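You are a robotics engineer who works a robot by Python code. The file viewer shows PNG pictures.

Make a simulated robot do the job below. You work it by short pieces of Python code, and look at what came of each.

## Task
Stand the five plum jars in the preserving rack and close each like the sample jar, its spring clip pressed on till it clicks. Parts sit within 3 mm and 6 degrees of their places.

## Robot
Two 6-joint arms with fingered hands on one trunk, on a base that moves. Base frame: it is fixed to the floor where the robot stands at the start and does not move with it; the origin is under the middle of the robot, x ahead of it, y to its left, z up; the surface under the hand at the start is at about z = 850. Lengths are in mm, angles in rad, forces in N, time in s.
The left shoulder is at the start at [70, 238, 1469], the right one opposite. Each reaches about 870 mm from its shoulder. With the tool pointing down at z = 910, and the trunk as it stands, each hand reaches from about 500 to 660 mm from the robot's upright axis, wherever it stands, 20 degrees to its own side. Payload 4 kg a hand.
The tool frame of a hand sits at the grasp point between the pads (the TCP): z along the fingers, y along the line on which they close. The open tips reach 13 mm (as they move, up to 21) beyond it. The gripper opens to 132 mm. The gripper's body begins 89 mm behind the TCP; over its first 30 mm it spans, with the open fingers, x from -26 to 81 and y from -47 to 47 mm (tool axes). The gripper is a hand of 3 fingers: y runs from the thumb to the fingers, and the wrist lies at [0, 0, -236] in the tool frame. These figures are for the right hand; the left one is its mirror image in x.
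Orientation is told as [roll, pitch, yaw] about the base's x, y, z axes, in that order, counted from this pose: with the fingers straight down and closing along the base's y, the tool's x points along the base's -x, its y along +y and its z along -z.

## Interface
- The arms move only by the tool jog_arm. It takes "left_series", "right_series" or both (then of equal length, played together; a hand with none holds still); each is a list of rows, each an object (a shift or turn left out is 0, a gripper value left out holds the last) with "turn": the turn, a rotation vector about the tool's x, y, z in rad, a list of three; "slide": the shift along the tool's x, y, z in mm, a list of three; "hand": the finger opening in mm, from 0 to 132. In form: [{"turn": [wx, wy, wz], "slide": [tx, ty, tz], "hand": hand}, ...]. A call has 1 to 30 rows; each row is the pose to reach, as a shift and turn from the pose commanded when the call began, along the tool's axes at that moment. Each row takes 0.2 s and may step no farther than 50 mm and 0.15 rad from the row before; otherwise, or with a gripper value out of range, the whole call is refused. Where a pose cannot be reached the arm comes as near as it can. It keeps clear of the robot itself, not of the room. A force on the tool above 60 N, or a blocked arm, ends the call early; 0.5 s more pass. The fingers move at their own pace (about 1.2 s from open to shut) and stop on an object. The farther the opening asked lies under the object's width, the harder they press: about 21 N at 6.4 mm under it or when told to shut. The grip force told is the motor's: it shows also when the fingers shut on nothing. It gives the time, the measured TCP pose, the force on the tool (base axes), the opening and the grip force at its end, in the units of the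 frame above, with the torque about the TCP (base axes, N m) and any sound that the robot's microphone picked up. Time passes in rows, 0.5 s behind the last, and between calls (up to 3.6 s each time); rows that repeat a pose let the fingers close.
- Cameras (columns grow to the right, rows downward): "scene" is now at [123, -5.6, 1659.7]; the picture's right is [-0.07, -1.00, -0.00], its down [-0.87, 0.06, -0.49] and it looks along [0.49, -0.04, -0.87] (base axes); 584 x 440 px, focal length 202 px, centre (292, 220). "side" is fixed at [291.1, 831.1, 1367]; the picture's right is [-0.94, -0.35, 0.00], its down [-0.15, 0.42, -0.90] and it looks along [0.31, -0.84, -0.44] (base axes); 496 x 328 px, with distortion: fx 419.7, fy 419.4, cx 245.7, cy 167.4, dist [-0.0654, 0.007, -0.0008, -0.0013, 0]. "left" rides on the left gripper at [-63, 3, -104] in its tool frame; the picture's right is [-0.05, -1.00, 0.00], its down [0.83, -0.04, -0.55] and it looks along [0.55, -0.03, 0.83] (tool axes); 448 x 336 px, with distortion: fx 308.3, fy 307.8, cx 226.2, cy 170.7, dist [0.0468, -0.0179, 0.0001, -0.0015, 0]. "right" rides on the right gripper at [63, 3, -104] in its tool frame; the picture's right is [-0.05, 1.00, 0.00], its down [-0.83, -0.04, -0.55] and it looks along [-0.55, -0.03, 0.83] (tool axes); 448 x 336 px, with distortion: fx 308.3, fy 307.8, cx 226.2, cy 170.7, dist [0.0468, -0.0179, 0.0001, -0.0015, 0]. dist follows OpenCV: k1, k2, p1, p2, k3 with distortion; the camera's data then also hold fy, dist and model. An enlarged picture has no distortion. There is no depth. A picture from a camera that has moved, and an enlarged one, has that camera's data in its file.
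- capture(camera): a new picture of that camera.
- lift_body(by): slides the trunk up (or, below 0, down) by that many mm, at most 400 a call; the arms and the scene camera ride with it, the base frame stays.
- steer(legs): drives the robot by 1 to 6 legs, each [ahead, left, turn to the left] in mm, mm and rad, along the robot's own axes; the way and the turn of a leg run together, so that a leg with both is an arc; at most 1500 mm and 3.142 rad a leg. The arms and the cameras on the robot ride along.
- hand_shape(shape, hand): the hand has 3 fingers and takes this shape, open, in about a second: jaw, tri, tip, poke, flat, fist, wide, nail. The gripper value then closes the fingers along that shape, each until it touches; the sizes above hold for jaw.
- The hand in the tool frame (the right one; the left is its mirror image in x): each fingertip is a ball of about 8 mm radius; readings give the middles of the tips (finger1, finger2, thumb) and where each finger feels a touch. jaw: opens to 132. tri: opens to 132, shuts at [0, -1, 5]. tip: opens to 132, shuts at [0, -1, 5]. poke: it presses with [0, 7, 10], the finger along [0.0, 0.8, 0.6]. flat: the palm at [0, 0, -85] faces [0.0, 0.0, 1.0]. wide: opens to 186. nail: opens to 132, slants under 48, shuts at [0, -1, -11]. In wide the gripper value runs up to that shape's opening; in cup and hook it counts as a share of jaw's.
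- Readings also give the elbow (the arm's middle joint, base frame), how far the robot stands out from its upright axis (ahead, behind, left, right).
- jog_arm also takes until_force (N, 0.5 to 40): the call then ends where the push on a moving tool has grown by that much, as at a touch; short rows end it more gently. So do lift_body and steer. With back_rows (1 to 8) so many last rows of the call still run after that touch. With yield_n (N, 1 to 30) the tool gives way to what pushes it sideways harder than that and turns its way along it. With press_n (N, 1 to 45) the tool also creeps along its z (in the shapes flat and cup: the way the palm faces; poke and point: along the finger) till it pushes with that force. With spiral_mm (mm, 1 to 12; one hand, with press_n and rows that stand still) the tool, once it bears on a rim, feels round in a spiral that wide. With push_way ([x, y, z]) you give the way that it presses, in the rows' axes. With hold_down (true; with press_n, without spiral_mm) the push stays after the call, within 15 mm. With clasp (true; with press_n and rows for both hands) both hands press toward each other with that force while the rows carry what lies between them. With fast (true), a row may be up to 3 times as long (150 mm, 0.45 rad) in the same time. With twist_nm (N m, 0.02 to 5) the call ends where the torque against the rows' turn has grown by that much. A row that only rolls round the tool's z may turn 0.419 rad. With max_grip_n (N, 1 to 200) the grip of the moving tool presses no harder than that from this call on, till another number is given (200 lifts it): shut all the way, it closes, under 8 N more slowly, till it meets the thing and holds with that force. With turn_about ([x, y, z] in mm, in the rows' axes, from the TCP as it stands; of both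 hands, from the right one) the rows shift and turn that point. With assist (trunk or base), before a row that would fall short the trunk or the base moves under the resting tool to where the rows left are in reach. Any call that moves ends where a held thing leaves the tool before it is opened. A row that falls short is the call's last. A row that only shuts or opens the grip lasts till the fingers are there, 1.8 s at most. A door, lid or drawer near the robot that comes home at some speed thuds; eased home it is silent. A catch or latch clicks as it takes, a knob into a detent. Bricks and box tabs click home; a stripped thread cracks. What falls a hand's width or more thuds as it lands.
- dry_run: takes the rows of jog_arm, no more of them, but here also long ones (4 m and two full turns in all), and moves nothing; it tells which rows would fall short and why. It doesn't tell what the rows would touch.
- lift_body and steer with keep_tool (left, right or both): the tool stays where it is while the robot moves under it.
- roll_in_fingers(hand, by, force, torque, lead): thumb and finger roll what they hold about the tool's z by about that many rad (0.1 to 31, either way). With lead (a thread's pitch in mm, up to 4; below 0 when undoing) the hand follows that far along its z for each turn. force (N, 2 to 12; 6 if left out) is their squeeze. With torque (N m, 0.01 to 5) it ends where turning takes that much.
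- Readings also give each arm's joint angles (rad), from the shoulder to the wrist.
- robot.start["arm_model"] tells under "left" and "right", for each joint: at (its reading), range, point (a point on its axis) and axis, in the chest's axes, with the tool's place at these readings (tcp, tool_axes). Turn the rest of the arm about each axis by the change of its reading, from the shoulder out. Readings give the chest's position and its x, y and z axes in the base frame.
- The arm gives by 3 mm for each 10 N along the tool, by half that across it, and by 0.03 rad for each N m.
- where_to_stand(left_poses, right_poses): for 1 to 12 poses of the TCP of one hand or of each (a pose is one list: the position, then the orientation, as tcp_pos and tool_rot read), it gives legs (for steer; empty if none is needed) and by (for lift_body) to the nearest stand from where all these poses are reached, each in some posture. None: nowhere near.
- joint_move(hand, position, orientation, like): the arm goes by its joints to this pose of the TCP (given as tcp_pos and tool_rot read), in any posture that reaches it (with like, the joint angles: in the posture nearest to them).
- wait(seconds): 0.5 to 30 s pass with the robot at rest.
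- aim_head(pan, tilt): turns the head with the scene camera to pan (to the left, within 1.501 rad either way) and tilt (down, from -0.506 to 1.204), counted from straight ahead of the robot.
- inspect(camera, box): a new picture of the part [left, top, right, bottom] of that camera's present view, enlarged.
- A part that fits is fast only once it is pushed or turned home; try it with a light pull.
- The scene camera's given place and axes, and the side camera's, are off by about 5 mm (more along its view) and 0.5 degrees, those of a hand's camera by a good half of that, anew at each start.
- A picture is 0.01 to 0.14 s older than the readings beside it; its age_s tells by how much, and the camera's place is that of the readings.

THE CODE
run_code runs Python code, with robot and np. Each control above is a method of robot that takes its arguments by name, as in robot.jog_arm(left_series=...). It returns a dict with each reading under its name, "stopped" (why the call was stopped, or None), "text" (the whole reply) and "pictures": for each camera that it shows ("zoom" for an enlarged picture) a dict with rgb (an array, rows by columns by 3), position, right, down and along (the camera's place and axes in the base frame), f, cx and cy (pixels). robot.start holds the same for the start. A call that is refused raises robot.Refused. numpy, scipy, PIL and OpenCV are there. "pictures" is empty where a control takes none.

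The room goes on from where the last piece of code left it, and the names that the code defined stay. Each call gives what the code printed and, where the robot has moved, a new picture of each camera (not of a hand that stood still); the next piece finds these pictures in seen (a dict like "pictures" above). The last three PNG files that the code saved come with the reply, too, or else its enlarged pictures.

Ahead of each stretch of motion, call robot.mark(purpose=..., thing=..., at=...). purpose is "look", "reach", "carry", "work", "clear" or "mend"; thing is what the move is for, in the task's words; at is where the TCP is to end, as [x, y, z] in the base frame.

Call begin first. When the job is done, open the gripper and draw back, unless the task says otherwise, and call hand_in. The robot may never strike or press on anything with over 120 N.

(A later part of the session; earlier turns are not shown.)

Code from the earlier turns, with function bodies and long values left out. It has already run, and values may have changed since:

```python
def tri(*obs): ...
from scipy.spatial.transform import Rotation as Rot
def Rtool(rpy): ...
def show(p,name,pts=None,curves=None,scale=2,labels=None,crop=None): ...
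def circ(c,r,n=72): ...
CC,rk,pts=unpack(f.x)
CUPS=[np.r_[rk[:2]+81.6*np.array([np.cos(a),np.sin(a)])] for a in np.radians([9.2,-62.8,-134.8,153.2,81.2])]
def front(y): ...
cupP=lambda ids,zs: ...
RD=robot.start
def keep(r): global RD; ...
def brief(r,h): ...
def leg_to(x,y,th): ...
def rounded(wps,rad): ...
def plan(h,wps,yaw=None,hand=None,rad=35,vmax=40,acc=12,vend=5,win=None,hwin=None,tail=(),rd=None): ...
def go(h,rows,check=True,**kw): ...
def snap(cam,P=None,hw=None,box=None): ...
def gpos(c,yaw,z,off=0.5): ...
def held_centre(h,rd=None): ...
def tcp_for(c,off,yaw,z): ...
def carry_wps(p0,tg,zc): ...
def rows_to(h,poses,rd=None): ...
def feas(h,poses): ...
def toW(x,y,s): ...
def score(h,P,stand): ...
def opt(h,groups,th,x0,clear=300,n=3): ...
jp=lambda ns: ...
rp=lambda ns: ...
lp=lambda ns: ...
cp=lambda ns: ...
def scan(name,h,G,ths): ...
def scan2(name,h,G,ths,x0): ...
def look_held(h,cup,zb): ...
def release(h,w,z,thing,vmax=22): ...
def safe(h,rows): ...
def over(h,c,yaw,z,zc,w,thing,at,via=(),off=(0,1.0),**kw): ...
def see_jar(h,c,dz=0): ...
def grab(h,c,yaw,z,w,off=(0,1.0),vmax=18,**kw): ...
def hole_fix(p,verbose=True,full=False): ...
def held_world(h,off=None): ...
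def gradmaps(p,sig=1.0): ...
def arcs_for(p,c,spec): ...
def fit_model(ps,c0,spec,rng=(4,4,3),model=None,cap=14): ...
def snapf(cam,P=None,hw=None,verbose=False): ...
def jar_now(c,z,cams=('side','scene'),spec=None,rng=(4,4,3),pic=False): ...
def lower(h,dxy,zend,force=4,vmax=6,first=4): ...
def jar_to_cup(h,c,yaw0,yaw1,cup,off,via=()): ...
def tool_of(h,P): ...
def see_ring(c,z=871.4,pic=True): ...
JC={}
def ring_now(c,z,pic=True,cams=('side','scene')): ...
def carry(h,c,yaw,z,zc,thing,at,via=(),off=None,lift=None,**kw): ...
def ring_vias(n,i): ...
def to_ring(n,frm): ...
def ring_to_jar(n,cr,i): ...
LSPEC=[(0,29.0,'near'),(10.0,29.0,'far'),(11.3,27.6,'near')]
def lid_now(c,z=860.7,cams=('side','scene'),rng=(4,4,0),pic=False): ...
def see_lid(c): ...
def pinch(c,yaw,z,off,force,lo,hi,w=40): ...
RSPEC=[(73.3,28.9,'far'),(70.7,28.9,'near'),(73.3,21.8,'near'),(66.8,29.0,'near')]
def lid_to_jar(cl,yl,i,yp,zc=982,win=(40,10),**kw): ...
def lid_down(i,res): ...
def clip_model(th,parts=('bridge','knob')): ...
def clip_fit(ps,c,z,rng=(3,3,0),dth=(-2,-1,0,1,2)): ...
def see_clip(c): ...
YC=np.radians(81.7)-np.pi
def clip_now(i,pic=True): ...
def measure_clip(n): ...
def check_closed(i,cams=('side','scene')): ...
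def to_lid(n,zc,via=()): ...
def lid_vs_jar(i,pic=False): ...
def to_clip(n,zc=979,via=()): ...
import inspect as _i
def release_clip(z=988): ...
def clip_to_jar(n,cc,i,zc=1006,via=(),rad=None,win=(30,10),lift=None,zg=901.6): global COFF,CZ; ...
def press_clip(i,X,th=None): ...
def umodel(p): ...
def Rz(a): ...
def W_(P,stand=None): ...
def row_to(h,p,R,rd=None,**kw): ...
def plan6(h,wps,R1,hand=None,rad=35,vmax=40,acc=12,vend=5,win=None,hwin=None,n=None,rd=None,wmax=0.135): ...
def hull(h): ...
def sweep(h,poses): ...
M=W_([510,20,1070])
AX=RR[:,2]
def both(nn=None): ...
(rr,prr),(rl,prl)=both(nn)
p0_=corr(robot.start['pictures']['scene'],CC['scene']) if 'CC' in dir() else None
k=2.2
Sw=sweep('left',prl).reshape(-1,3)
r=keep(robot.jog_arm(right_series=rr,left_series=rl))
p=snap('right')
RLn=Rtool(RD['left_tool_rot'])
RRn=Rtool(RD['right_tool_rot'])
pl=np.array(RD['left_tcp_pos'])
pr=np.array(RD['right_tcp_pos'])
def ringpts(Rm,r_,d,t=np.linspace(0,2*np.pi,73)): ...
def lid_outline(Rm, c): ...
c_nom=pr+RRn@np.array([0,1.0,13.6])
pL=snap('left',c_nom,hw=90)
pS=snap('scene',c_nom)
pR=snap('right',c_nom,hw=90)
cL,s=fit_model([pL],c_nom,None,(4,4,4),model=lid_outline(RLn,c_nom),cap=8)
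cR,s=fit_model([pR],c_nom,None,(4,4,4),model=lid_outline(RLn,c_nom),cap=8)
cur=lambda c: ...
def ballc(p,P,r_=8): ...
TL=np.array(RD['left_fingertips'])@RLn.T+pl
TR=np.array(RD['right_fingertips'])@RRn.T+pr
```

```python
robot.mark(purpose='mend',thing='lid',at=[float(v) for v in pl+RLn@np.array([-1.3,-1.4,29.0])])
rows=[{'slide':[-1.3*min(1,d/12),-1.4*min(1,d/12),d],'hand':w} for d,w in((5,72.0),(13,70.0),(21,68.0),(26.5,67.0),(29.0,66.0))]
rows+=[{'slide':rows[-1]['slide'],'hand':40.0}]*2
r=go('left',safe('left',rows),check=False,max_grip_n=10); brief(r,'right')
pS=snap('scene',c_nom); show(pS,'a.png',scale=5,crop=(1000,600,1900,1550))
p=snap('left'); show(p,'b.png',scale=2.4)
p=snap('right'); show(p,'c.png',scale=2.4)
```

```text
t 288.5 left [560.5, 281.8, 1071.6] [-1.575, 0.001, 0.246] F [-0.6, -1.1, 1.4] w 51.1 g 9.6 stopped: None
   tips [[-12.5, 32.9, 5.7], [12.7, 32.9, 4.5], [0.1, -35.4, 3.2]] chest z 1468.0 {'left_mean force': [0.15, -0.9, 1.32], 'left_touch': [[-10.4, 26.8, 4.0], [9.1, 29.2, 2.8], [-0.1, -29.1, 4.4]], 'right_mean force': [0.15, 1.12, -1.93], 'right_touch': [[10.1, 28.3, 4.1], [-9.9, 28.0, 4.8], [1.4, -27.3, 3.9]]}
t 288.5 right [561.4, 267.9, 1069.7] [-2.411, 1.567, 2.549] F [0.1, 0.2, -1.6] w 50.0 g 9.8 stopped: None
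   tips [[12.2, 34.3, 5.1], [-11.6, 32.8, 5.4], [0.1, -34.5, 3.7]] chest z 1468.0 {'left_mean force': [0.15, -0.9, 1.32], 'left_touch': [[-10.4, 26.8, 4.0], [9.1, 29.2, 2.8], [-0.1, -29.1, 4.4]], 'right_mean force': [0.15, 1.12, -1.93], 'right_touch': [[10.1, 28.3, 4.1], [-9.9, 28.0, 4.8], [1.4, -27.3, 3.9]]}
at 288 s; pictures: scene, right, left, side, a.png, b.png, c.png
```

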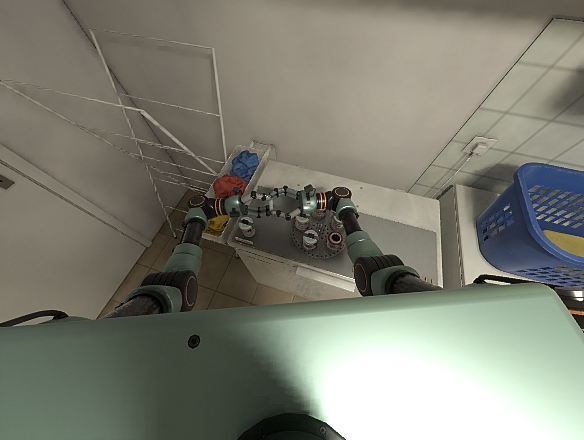

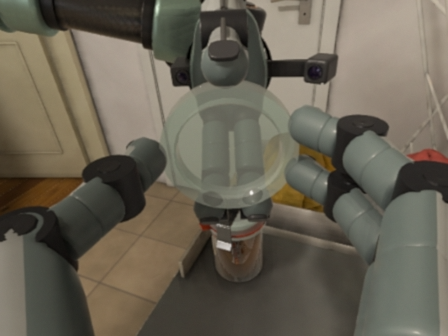

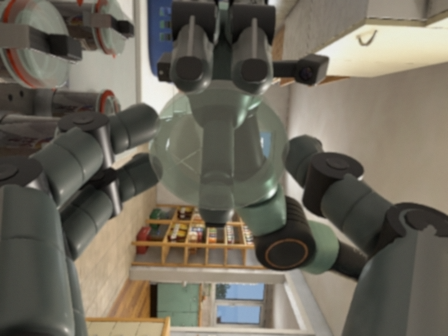

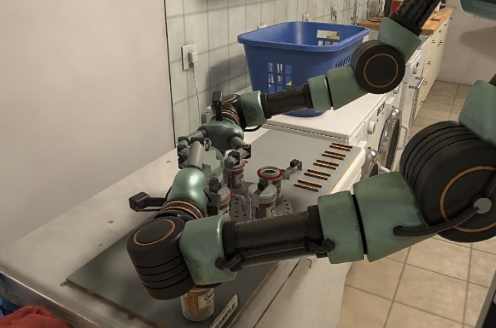

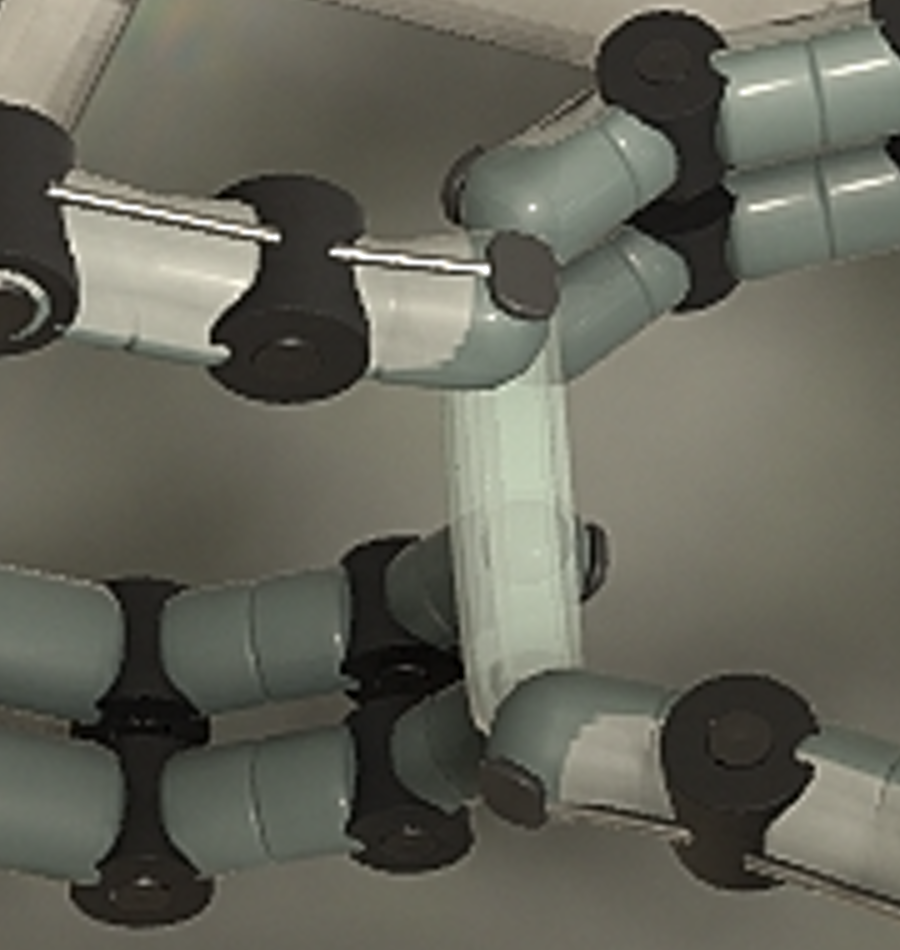

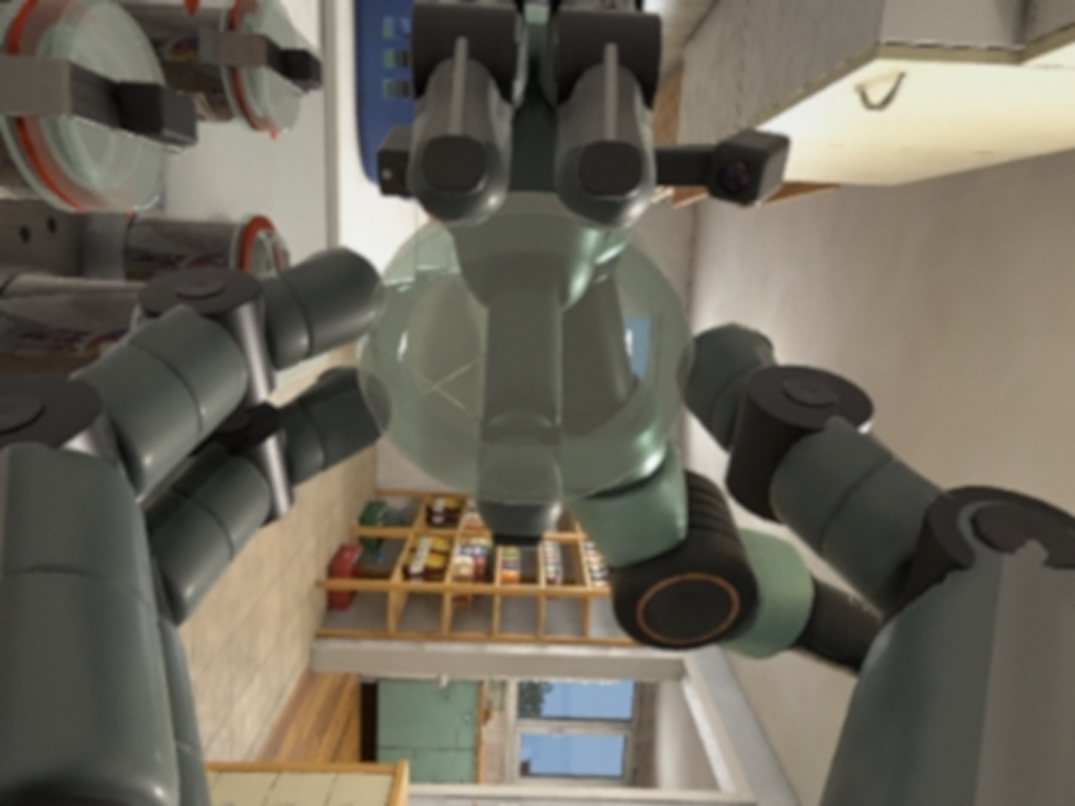

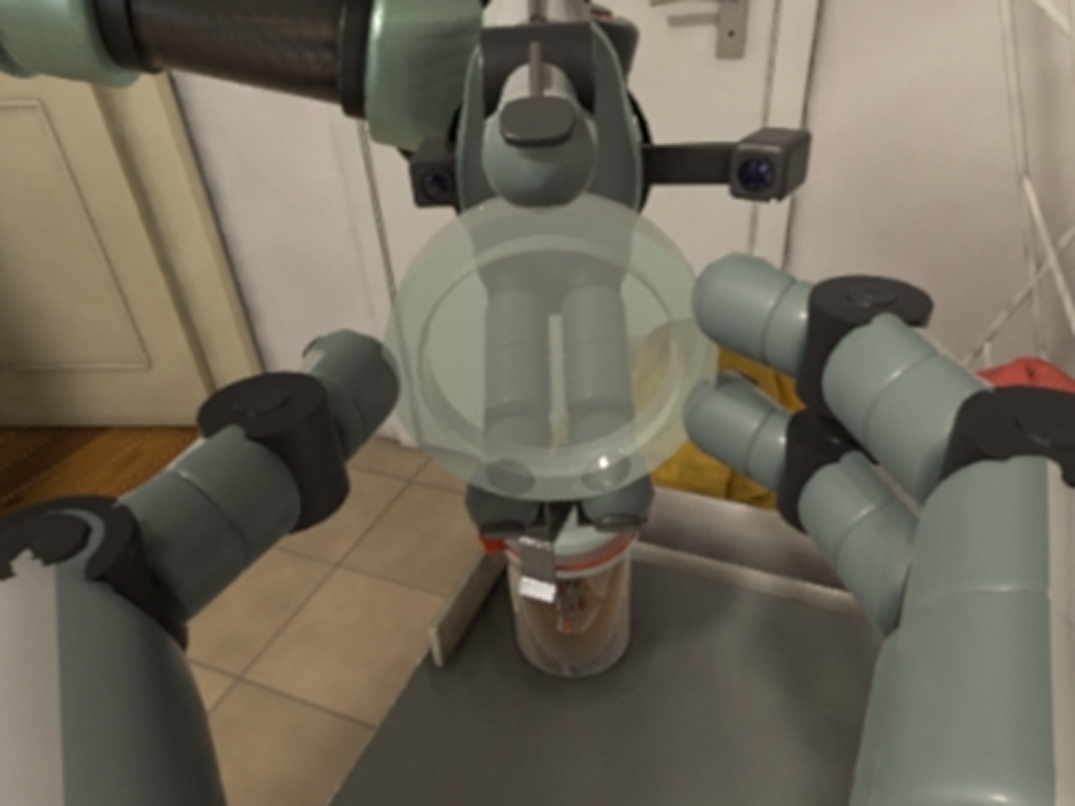

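```python
S2=(15,-215,-0.145); hd=RD['robot x, y, heading'][2]
def rel2(P): return Rz(-S2[2])@(np.array(P,float)-[S2[0],S2[1],0])
c2r=rel2([*JC[2][:2],1003]); print(c2r,rel2([512,-135,900]))
pl=np.array(RD['left_tcp_pos']); pr=np.array(RD['right_tcp_pos'])
RLd=Rtool([0,0,YC-S2[2]+hd]); RRp=Rtool([0,0,hd-np.pi/2])
def both(nn=None):
    a=plan6('right',[pr-AX*70,W_([410,-210,1045]),W_([265,-280,955])],RRp,rad=[40,80],vmax=36,acc=8,win=(40,10),n=nn)
    b=plan6('left',[pl+AX*60,W_(c2r+[5,-90,22]),W_(c2r)],RLd,rad=[35,60],vmax=30,acc=8,win=(22,0),n=nn)
    return a,b
a,b=both(); nn=max(len(a[0]),len(b[0])); (rr,prr),(rl,prl)=both(nn); print(nn)
rr=[{'hand':68.0}]+rr; rl=[{}]+rl
print(robot.dry_run(right_series=rr,left_series=rl)['text'])
for (p,R),S_,(p2,R2),S2_ in zip(prr,sweep('right',prr),prl,sweep('left',prl)):
    print(p.round(),round(S_[:,2].min()),'|',p2.round(),round(S2_[:,2].min()),S2_.max(0).round())
ex=[([*JC[2][:2],1003],YC),([*JC[2][:2],948],YC),([*JC[2][:2],980],YC),([512,-135,965],-1.83),([512,-135,900],-1.83),([512,-135,990],-1.83),([520,-60,1007],-1.75),([*JC[2][:2],1007],YC),([*JC[2][:2],958],YC)]
rows=rl[4::4]+[row_to('left',W_(rel2(P)),Rtool([0,0,y-S2[2]+hd])) for P,y in ex]
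print(robot.dry_run(left_series=rows,right_series=rr[4::4]+[rr[-1]]*len(ex))['text'])
```

```text
[ 474.26924044  309.66940905 1003.        ] [480.22504084 150.97321004 900.        ]
20
left hand would fall short: row 12, 13, 14, 15, 16, 17, 18 (row 12: joint 5 at its end (1 is at the shoulder); short by 7.0 mm and 0.07 rad; another posture of the arm reaches the last pose; with assist the robot looks for a place from which the rows are in reach)
left fingertips at the last pose, as now bent (base frame): [[492.0, 533.0, 998.0], [486.0, 556.0, 998.0], [423.0, 528.0, 999.0]]
right fingertips at the last pose, as now bent (base frame): [[427.0, -67.0, 950.0], [432.0, -90.0, 950.0], [364.0, -95.0, 951.0]]
[ 563.  261. 1070.] 1009 | [ 559.  289. 1072.] 1010 [ 617.  585. 1131.]
[ 567.  247. 1070.] 1009 | [ 555.  304. 1072.] 1011 [ 614.  600. 1131.]
[ 571.  226. 1070.] 1010 | [ 549.  326. 1071.] 1011 [ 617.  625. 1153.]
[ 573.  198. 1068.] 1022 | [ 542.  344. 1067.] 1006 [ 619.  644. 1177.]
[ 567.  165. 1065.] 1040 | [ 535.  359. 1063.] 1001 [ 621.  655. 1200.]
[ 558.  135. 1061.] 1036 | [ 528.  372. 1058.] 996 [ 622.  671. 1221.]
[ 549.  108. 1057.] 1032 | [ 521.  384. 1053.] 991 [ 623.  682. 1241.]
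[ 541.   84. 1054.] 1028 | [ 515.  396. 1048.] 988 [ 624.  688. 1260.]
[ 532.   60. 1049.] 1024 | [ 509.  407. 1044.] 986 [ 629.  690. 1276.]
[ 521.   39. 1043.] 1018 | [ 503.  418. 1039.] 984 [ 632.  689. 1291.]
[ 508.   19. 1035.] 1011 | [ 497.  429. 1035.] 984 [ 631.  684. 1303.]
[ 493.   -0. 1025.] 1003 | [ 492.  441. 1031.] 984 [ 627.  676. 1312.]
[ 476.  -18. 1013.] 993 | [ 486.  453. 1027.] 985 [ 620.  666. 1318.]
[457. -35. 999.] 981 | [ 481.  466. 1023.] 986 [ 609.  654. 1321.]
[440. -49. 986.] 970 | [ 476.  480. 1018.] 987 [ 595.  641. 1320.]
[426. -61. 976.] 961 | [ 471.  495. 1014.] 989 [ 577.  628. 1315.]
[414. -70. 968.] 954 | [ 465.  512. 1010.] 990 [ 558.  617. 1308.]
[405. -78. 961.] 948 | [ 461.  525. 1006.] 990 [ 543.  612. 1300.]
[400. -82. 957.] 944 | [ 459.  533. 1004.] 990 [ 534.  611. 1295.]
[397. -85. 955.] 942 | [ 457.  538. 1003.] 990 [ 530.  611. 1293.]
left hand would fall short: row 3, 4, 9, 10, 11 (row 3: joint 5 at its end (1 is at the shoulder); short by 20.0 mm and 0.209 rad; another posture of the arm reaches the last pose; with assist the robot looks for a place from which the rows are in reach)
left fingertips at the last pose, as now bent (base frame): [[492.0, 533.0, 953.0], [487.0, 556.0, 953.0], [423.0, 528.0, 954.0]]
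right fingertips at the last pose, as now bent (base frame): [[427.0, -67.0, 950.0], [432.0, -90.0, 950.0], [364.0, -95.0, 951.0]]
at 288 s; pictures: scene, side
```

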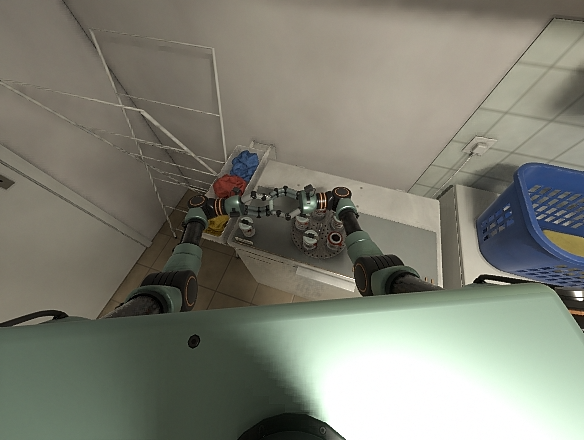

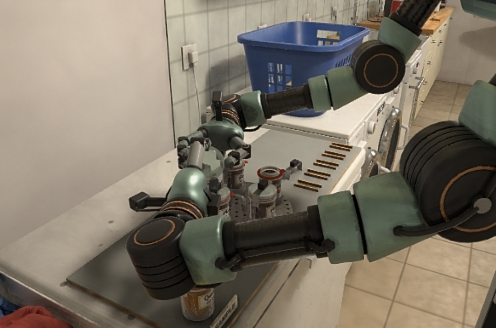

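```python
def swingroll(R0,R1):
    z0,z1=R0[:,2],R1[:,2]; ax=np.cross(z0,z1); sw=ax/np.linalg.norm(ax)*np.arctan2(np.linalg.norm(ax),z0@z1)
    ro=Rot.from_matrix((Rot.from_rotvec(sw).as_matrix()@R0).T@R1).as_rotvec()[2]
    return lambda t: Rot.from_rotvec(sw*t).as_matrix()@R0@Rz(ro*t)
src=_i.getsource(plan6).replace("t=rv*sm(x,a0,a1)","t=Rot.from_matrix(R0.T@Rf(sm(x,a0,a1))).as_rotvec()").replace("ang=np.linalg.norm(rv)","Rf=swingroll(R0,R1); ang=Rot.from_matrix(Rf(0.49).T@Rf(0.51)).magnitude()/0.02").replace('def plan6','def plan7')
exec(src)
def trial(S):
    global S2; S2=S
    c2r=rel2([*JC[2][:2],1003]); RLd=Rtool([0,0,YC-S2[2]+hd])
    def both(nn=None):
        a=plan6('right',[pr-AX*70,W_([410,-210,1045]),W_([265,-280,955])],RRp,rad=[40,80],vmax=36,acc=8,win=(40,10),n=nn)
        b=plan7('left',[pl+AX*60,W_(c2r+[5,-100,22]),W_(c2r)],RLd,rad=[35,60],vmax=30,acc=8,win=(22,0),n=nn)
        return a,b
    a,b=both(); nn=max(len(a[0]),len(b[0])); (rr,prr),(rl,prl)=both(nn)
    rr=[{'hand':68.0}]+rr; rl=[{}]+rl
    print(S,c2r.round(),rel2([512,-135,900]).round(),nn,robot.dry_run(right_series=rr,left_series=rl)['text'].split('\n')[0][:200])
    rows=rl[4::4]+[row_to('left',W_(rel2(P)),Rtool([0,0,y-S2[2]+hd])) for P,y in ex]
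    print('    ',robot.dry_run(left_series=rows,right_series=rr[4::4]+[rr[-1]]*len(ex))['text'].split('\n')[0][:260])
    return rr,prr,rl,prl
for S in[(15,-215,-0.145),(5,-250,-0.145),(-15,-215,-0.145),(5,-180,-0.3),(-10,-150,-0.35),(-5,-280,-0.145)]: trial(S)
```

```text
(15, -215, -0.145) [ 474.  310. 1003.] [480. 151. 900.] 21 every row is in reach
     left hand would fall short: row 9, 10, 11 (row 9: the arm would meet the robot's body; short by 28.0 mm and 0.017 rad; another posture of the arm reaches the last pose; with assist the robot looks for a place from which the rows are in reach)
(5, -250, -0.145) [ 479.  346. 1003.] [485. 187. 900.] 21 every row is in reach
     every row is in reach
(-15, -215, -0.145) [ 504.  314. 1003.] [510. 155. 900.] 21 every row is in reach
     left hand would fall short: row 9, 10, 11 (row 9: the arm would meet the robot's body; short by 17.0 mm and 0.017 rad; another posture of the arm reaches the last pose; with assist the robot looks for a place from which the rows are in reach)
(5, -180, -0.3) [ 441.  349. 1003.] [471. 193. 900.] 21 every row is in reach
     every row is in reach
(-10, -150, -0.35) [ 447.  347. 1003.] [485. 193. 900.] 20 every row is in reach
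     every row is in reach
(-5, -280, -0.145) [ 485.  377. 1003.] [491. 218. 900.] 21 every row is in reach
     every row is in reach
at 288 s; pictures: scene, side
```

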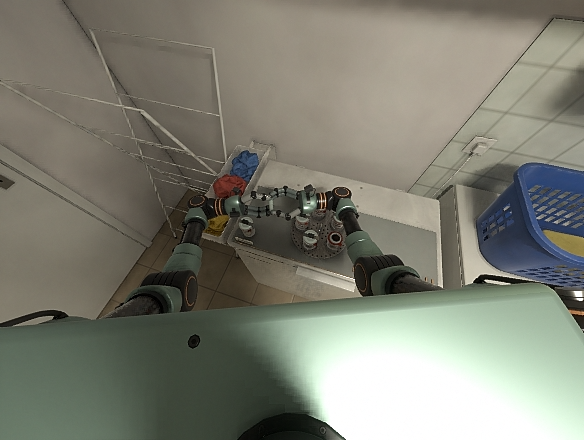

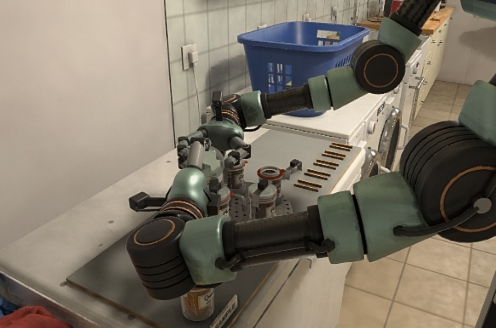

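```python
S2=(-5,-200,-0.28); print(rel2([*JC[2][:2],1003]).round(),rel2([512,-135,900]).round())
hold=np.array([495,205,1006.]); RLd=Rtool([0,0,YC-S2[2]+hd])
def both(nn=None):
    a=plan6('right',[pr-AX*70,W_([410,-210,1045]),W_([265,-280,955])],RRp,rad=[40,80],vmax=36,acc=8,win=(40,10),n=nn)
    b=plan7('left',[pl+AX*60,W_(hold+[4,-50,28]),W_(hold)],RLd,rad=[35,40],vmax=30,acc=8,win=(20,0),n=nn)
    return a,b
a,b=both(); nn=max(len(a[0]),len(b[0])); (rr,prr),(rl,prl)=both(nn); print(nn)
rr=[{'hand':68.0}]+rr; rl=[{}]+rl
t1=robot.dry_run(right_series=rr,left_series=rl)['text']; print(t1.split('\n')[0])
rows=rl[4::4]+[rl[-1]]+[row_to('left',W_(rel2(P)),Rtool([0,0,y-S2[2]+hd])) for P,y in ex]
t2=robot.dry_run(left_series=rows,right_series=rr[4::4]+[rr[-1]]*(len(ex)+1))['text']; print(t2.split('\n')[0])
Sl=sweep('left',prl); print(Sl[:,:,2].min(1).round(),Sl.reshape(-1,3).max(0).round(),[round(float((p-q)@AX),1) for (p,_),(q,_) in zip(prl[:6],prr[:6])])
assert t1.startswith('every') and t2.startswith('every') and Sl[:,:,2].min()>980
robot.mark(purpose='mend',thing='lid',at=[float(v) for v in W_(hold)])
r=keep(robot.jog_arm(right_series=rr,left_series=rl)); brief(r,'right'); brief(r,'left')
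P=np.array(RD['left_tcp_pos'])
p=snap('side',P,hw=60); show(p,'a.png',scale=2.4)
p=snap('left'); show(p,'b.png',scale=2.4)
```

```text
[ 452.  362. 1003.] [479. 205. 900.]
19
every row is in reach
every row is in reach
[1010. 1013. 1010. 1006. 1004. 1001.  999.  998.  997.  997.  998.  999.
  999. 1000. 1000.  999.  997.  995.  993.] [ 617.  638. 1330.] [29.4, 60.7, 99.2, 141.2, 182.6, 218.5]
t 293.8 right [397.5, -86.9, 955.8] [0.005, -0.001, -1.333] F [0.1, 0.4, 0.4] w 67.4 g 0.0 stopped: None
   tips [[11.7, 40.6, 6.1], [-11.3, 41.8, 4.9], [0.0, -43.2, 3.1]] chest z 1468.5 {'left_touch': [[-10.8, 28.4, 4.5], [9.2, 27.2, 4.0], [0.3, -29.0, 4.6]]}
t 293.8 left [503.3, 440.2, 1005.6] [0.003, 0.004, -1.195] F [0.8, -0.9, 0.0] w 50.8 g 9.5 stopped: None
   tips [[-12.5, 32.9, 5.7], [12.7, 32.9, 4.5], [-0.1, -33.5, 3.8]] chest z 1468.5 {'left_touch': [[-10.8, 28.4, 4.5], [9.2, 27.2, 4.0], [0.3, -29.0, 4.6]]}
at 294 s; pictures: scene, right, left, side, a.png, b.png
```

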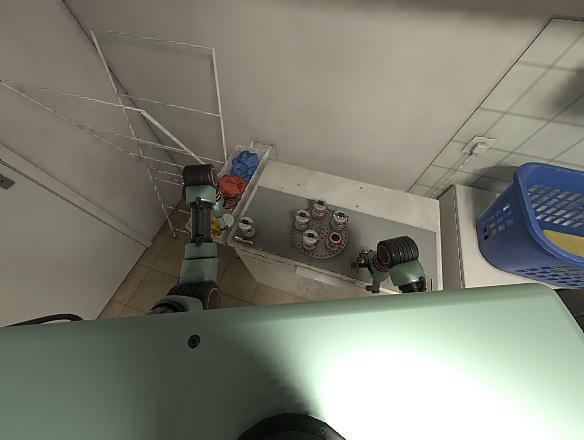

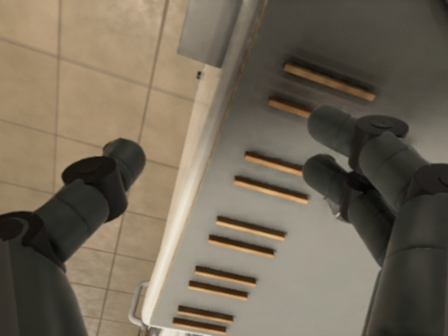

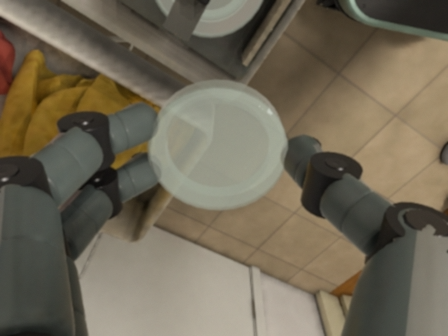

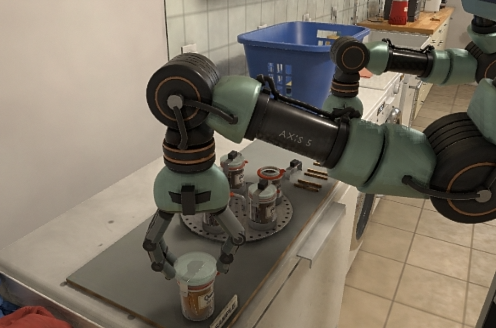

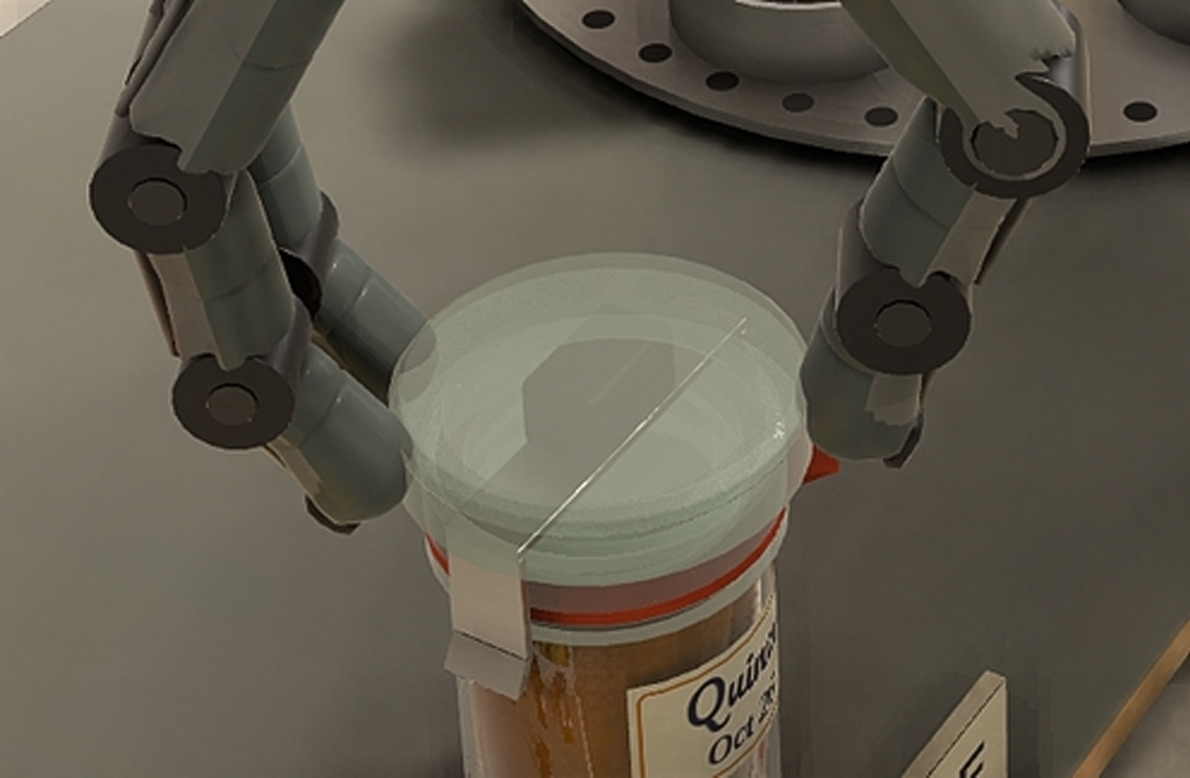

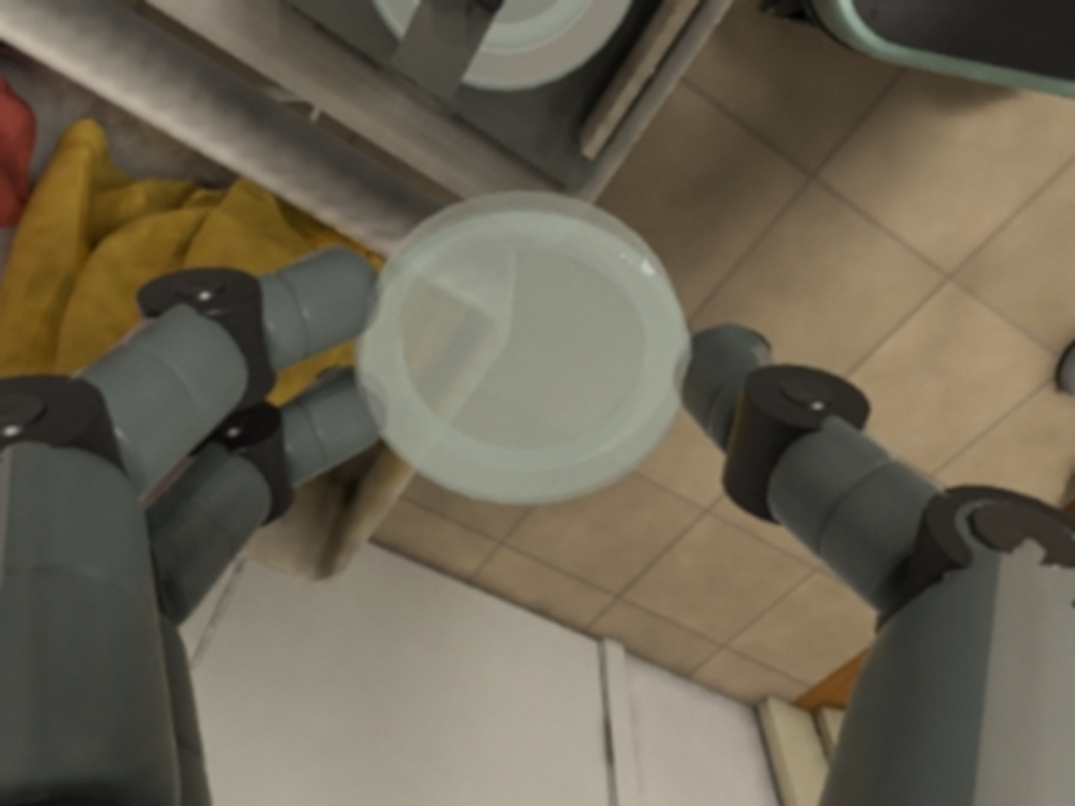

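```python
leg=leg_to(*S2); print(leg)
robot.mark(purpose='carry',thing='lid',at=[float(JC[2][0]),float(JC[2][1]),951.0])
r=keep(robot.steer(legs=[leg])); brief(r,'left'); print(r['robot x, y, heading'])
p=snap('scene',rk[:3]); m=hole_fix(p); show(p,'a.png',scale=2,pts=[[*CUPS[i],867] for i in range(5)])
P=np.array(RD['left_tcp_pos']); p=snap('side',P,hw=42); 
X_,s_=fit_model([p],P-[0,0,11.3],LSPEC,(8,8,0),cap=8); print(X_.round(1),s_,P); show(p,'b.png',curves=[circ(X_+[0,0,d],r_) for d,r_,_ in LSPEC],scale=2.4)
```

```text
[-71.79605261067003, -327.86821080711445, -0.524]
t 296.6 left [522.3, -147.0, 1007.5] [0.002, 0.005, -1.733] F [0.1, -0.4, 0.2] w 50.7 g 10.7 stopped: None
   tips [[-12.5, 32.9, 5.7], [12.7, 32.9, 4.5], [-0.1, -33.5, 3.8]] chest z 1467.0 {'left_touch': [[-10.2, 28.5, 4.1], [9.5, 27.6, 4.1], [0.6, -28.3, 4.0]]}
[-14.9, -195.2, -0.299]
   holes 16 shift [-0.28  1.06] mad [0.06 0.07]
[ 524.2 -147.1  996.2] 0.71 [ 522.3 -147.  1007.5]
at 297 s; pictures: scene, right, left, side, a.png, b.png
```

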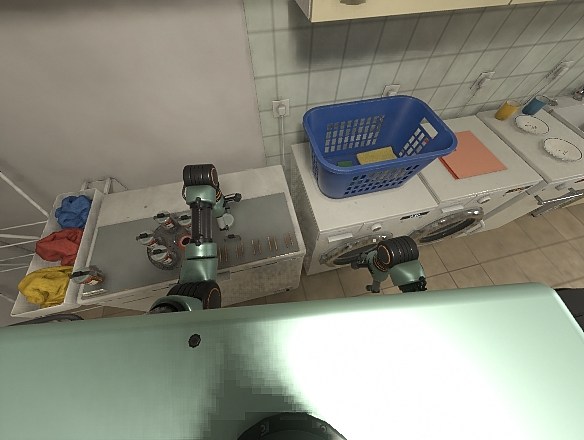

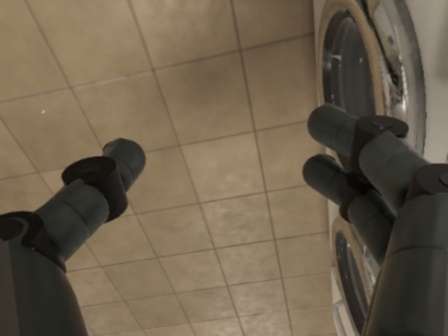

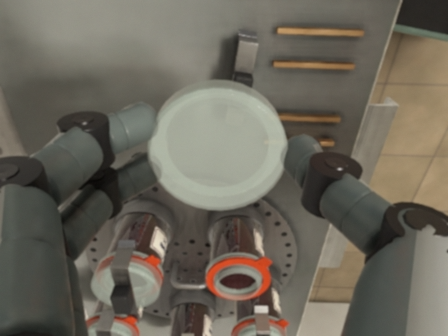

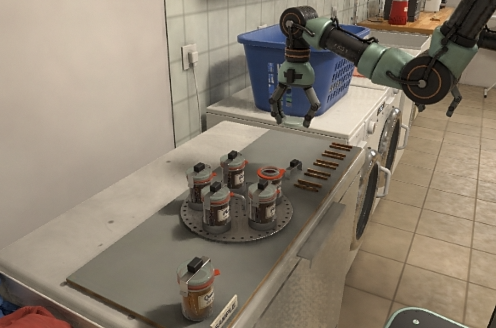

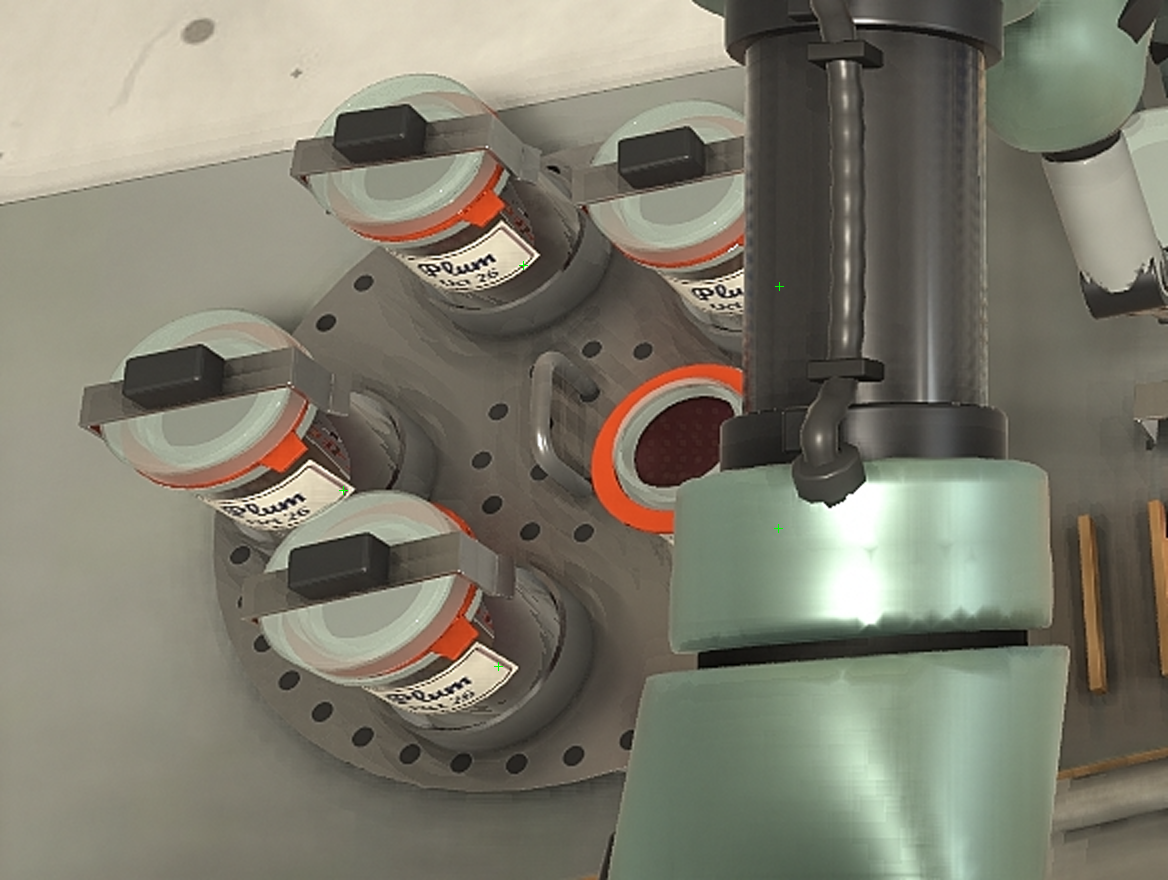

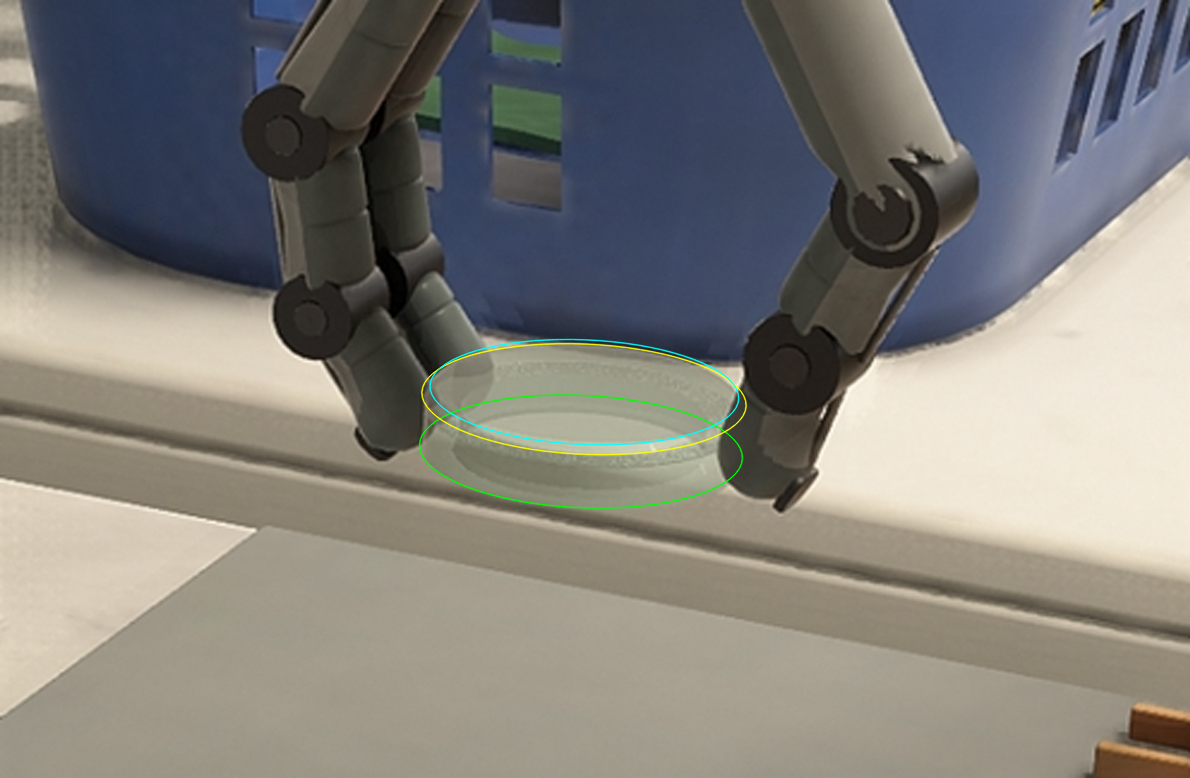

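```python
h='left'; tg=tcp_for(JC[2][:2],(0,0.8),YC,966)
rows=safe(h,plan(h,[[tg[0],tg[1],984],tg],yaw=YC,rad=14,vmax=32,acc=9,win=(0,15)))
robot.mark(purpose='carry',thing='lid',at=[tg[0],tg[1],951.0])
r=go(h,rows,check=False); assert 48<RD['left_gripper_width']<55
P=np.array(RD['left_tcp_pos']); z=P[2]-11.3
pside=snap('side',[*P[:2],950],hw=36); pl_=snapf('left',verbose=True); psc=snapf('scene',[*P[:2],950],verbose=True)
for nm,ps in(('side',[pside]),('left',[pl_]),('scene',[psc]),('all',[pside,pl_,psc])):
    X_,s_=fit_model(ps,np.r_[P[:2],z],LSPEC,(4,4,2 if nm in('all','left') else 0),cap=8)
    Xj,sj=fit_model(ps,np.r_[JC[2][:2],867.2],RSPEC,(3,3,0),cap=10); print(nm,'lid',X_.round(1),s_,'jar',Xj.round(1),sj)
cur=[circ(X_+[0,0,d],r_) for d,r_,_ in LSPEC[:2]]+[circ(Xj+[0,0,d],r_) for d,r_,_ in RSPEC]
for p,n_ in((pside,'a'),(pl_,'b'),(psc,'c')): show(p,n_+'.png',curves=cur,scale=2.3)
```

```text
t 299.0 left [529.5, 22.7, 964.8] [0.003, 0.0, -1.717] F [0.7, 0.1, -0.6] w 50.7 g 9.6 stopped: None
   tips [[-12.5, 32.9, 5.7], [12.7, 32.9, 4.5], [-0.1, -33.5, 3.8]] chest z 1467.5 {'left_touch': [[-10.0, 27.6, 4.4], [8.9, 27.8, 4.1], [0.2, -28.0, 4.4]]}
   holes 7 shift [-0.31  1.06] mad [0.37 0.22]
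   holes 18 shift [-0.21  1.36] mad [0.09 0.1 ]
side lid [530.8  22.2 953.5] 0.61 jar [528.7  24.6 867.2] 0.75
left lid [529.6  24.1 953.2] 0.82 jar [529.   24.3 867.2] 0.57
scene lid [531.1  22.1 953.5] 0.74 jar [529.   23.3 867.2] 0.7
all lid [530.5  23.  953.9] 0.7 jar [528.8  24.3 867.2] 0.66
at 299 s; pictures: scene, left, side, a.png, b.png, c.png
```

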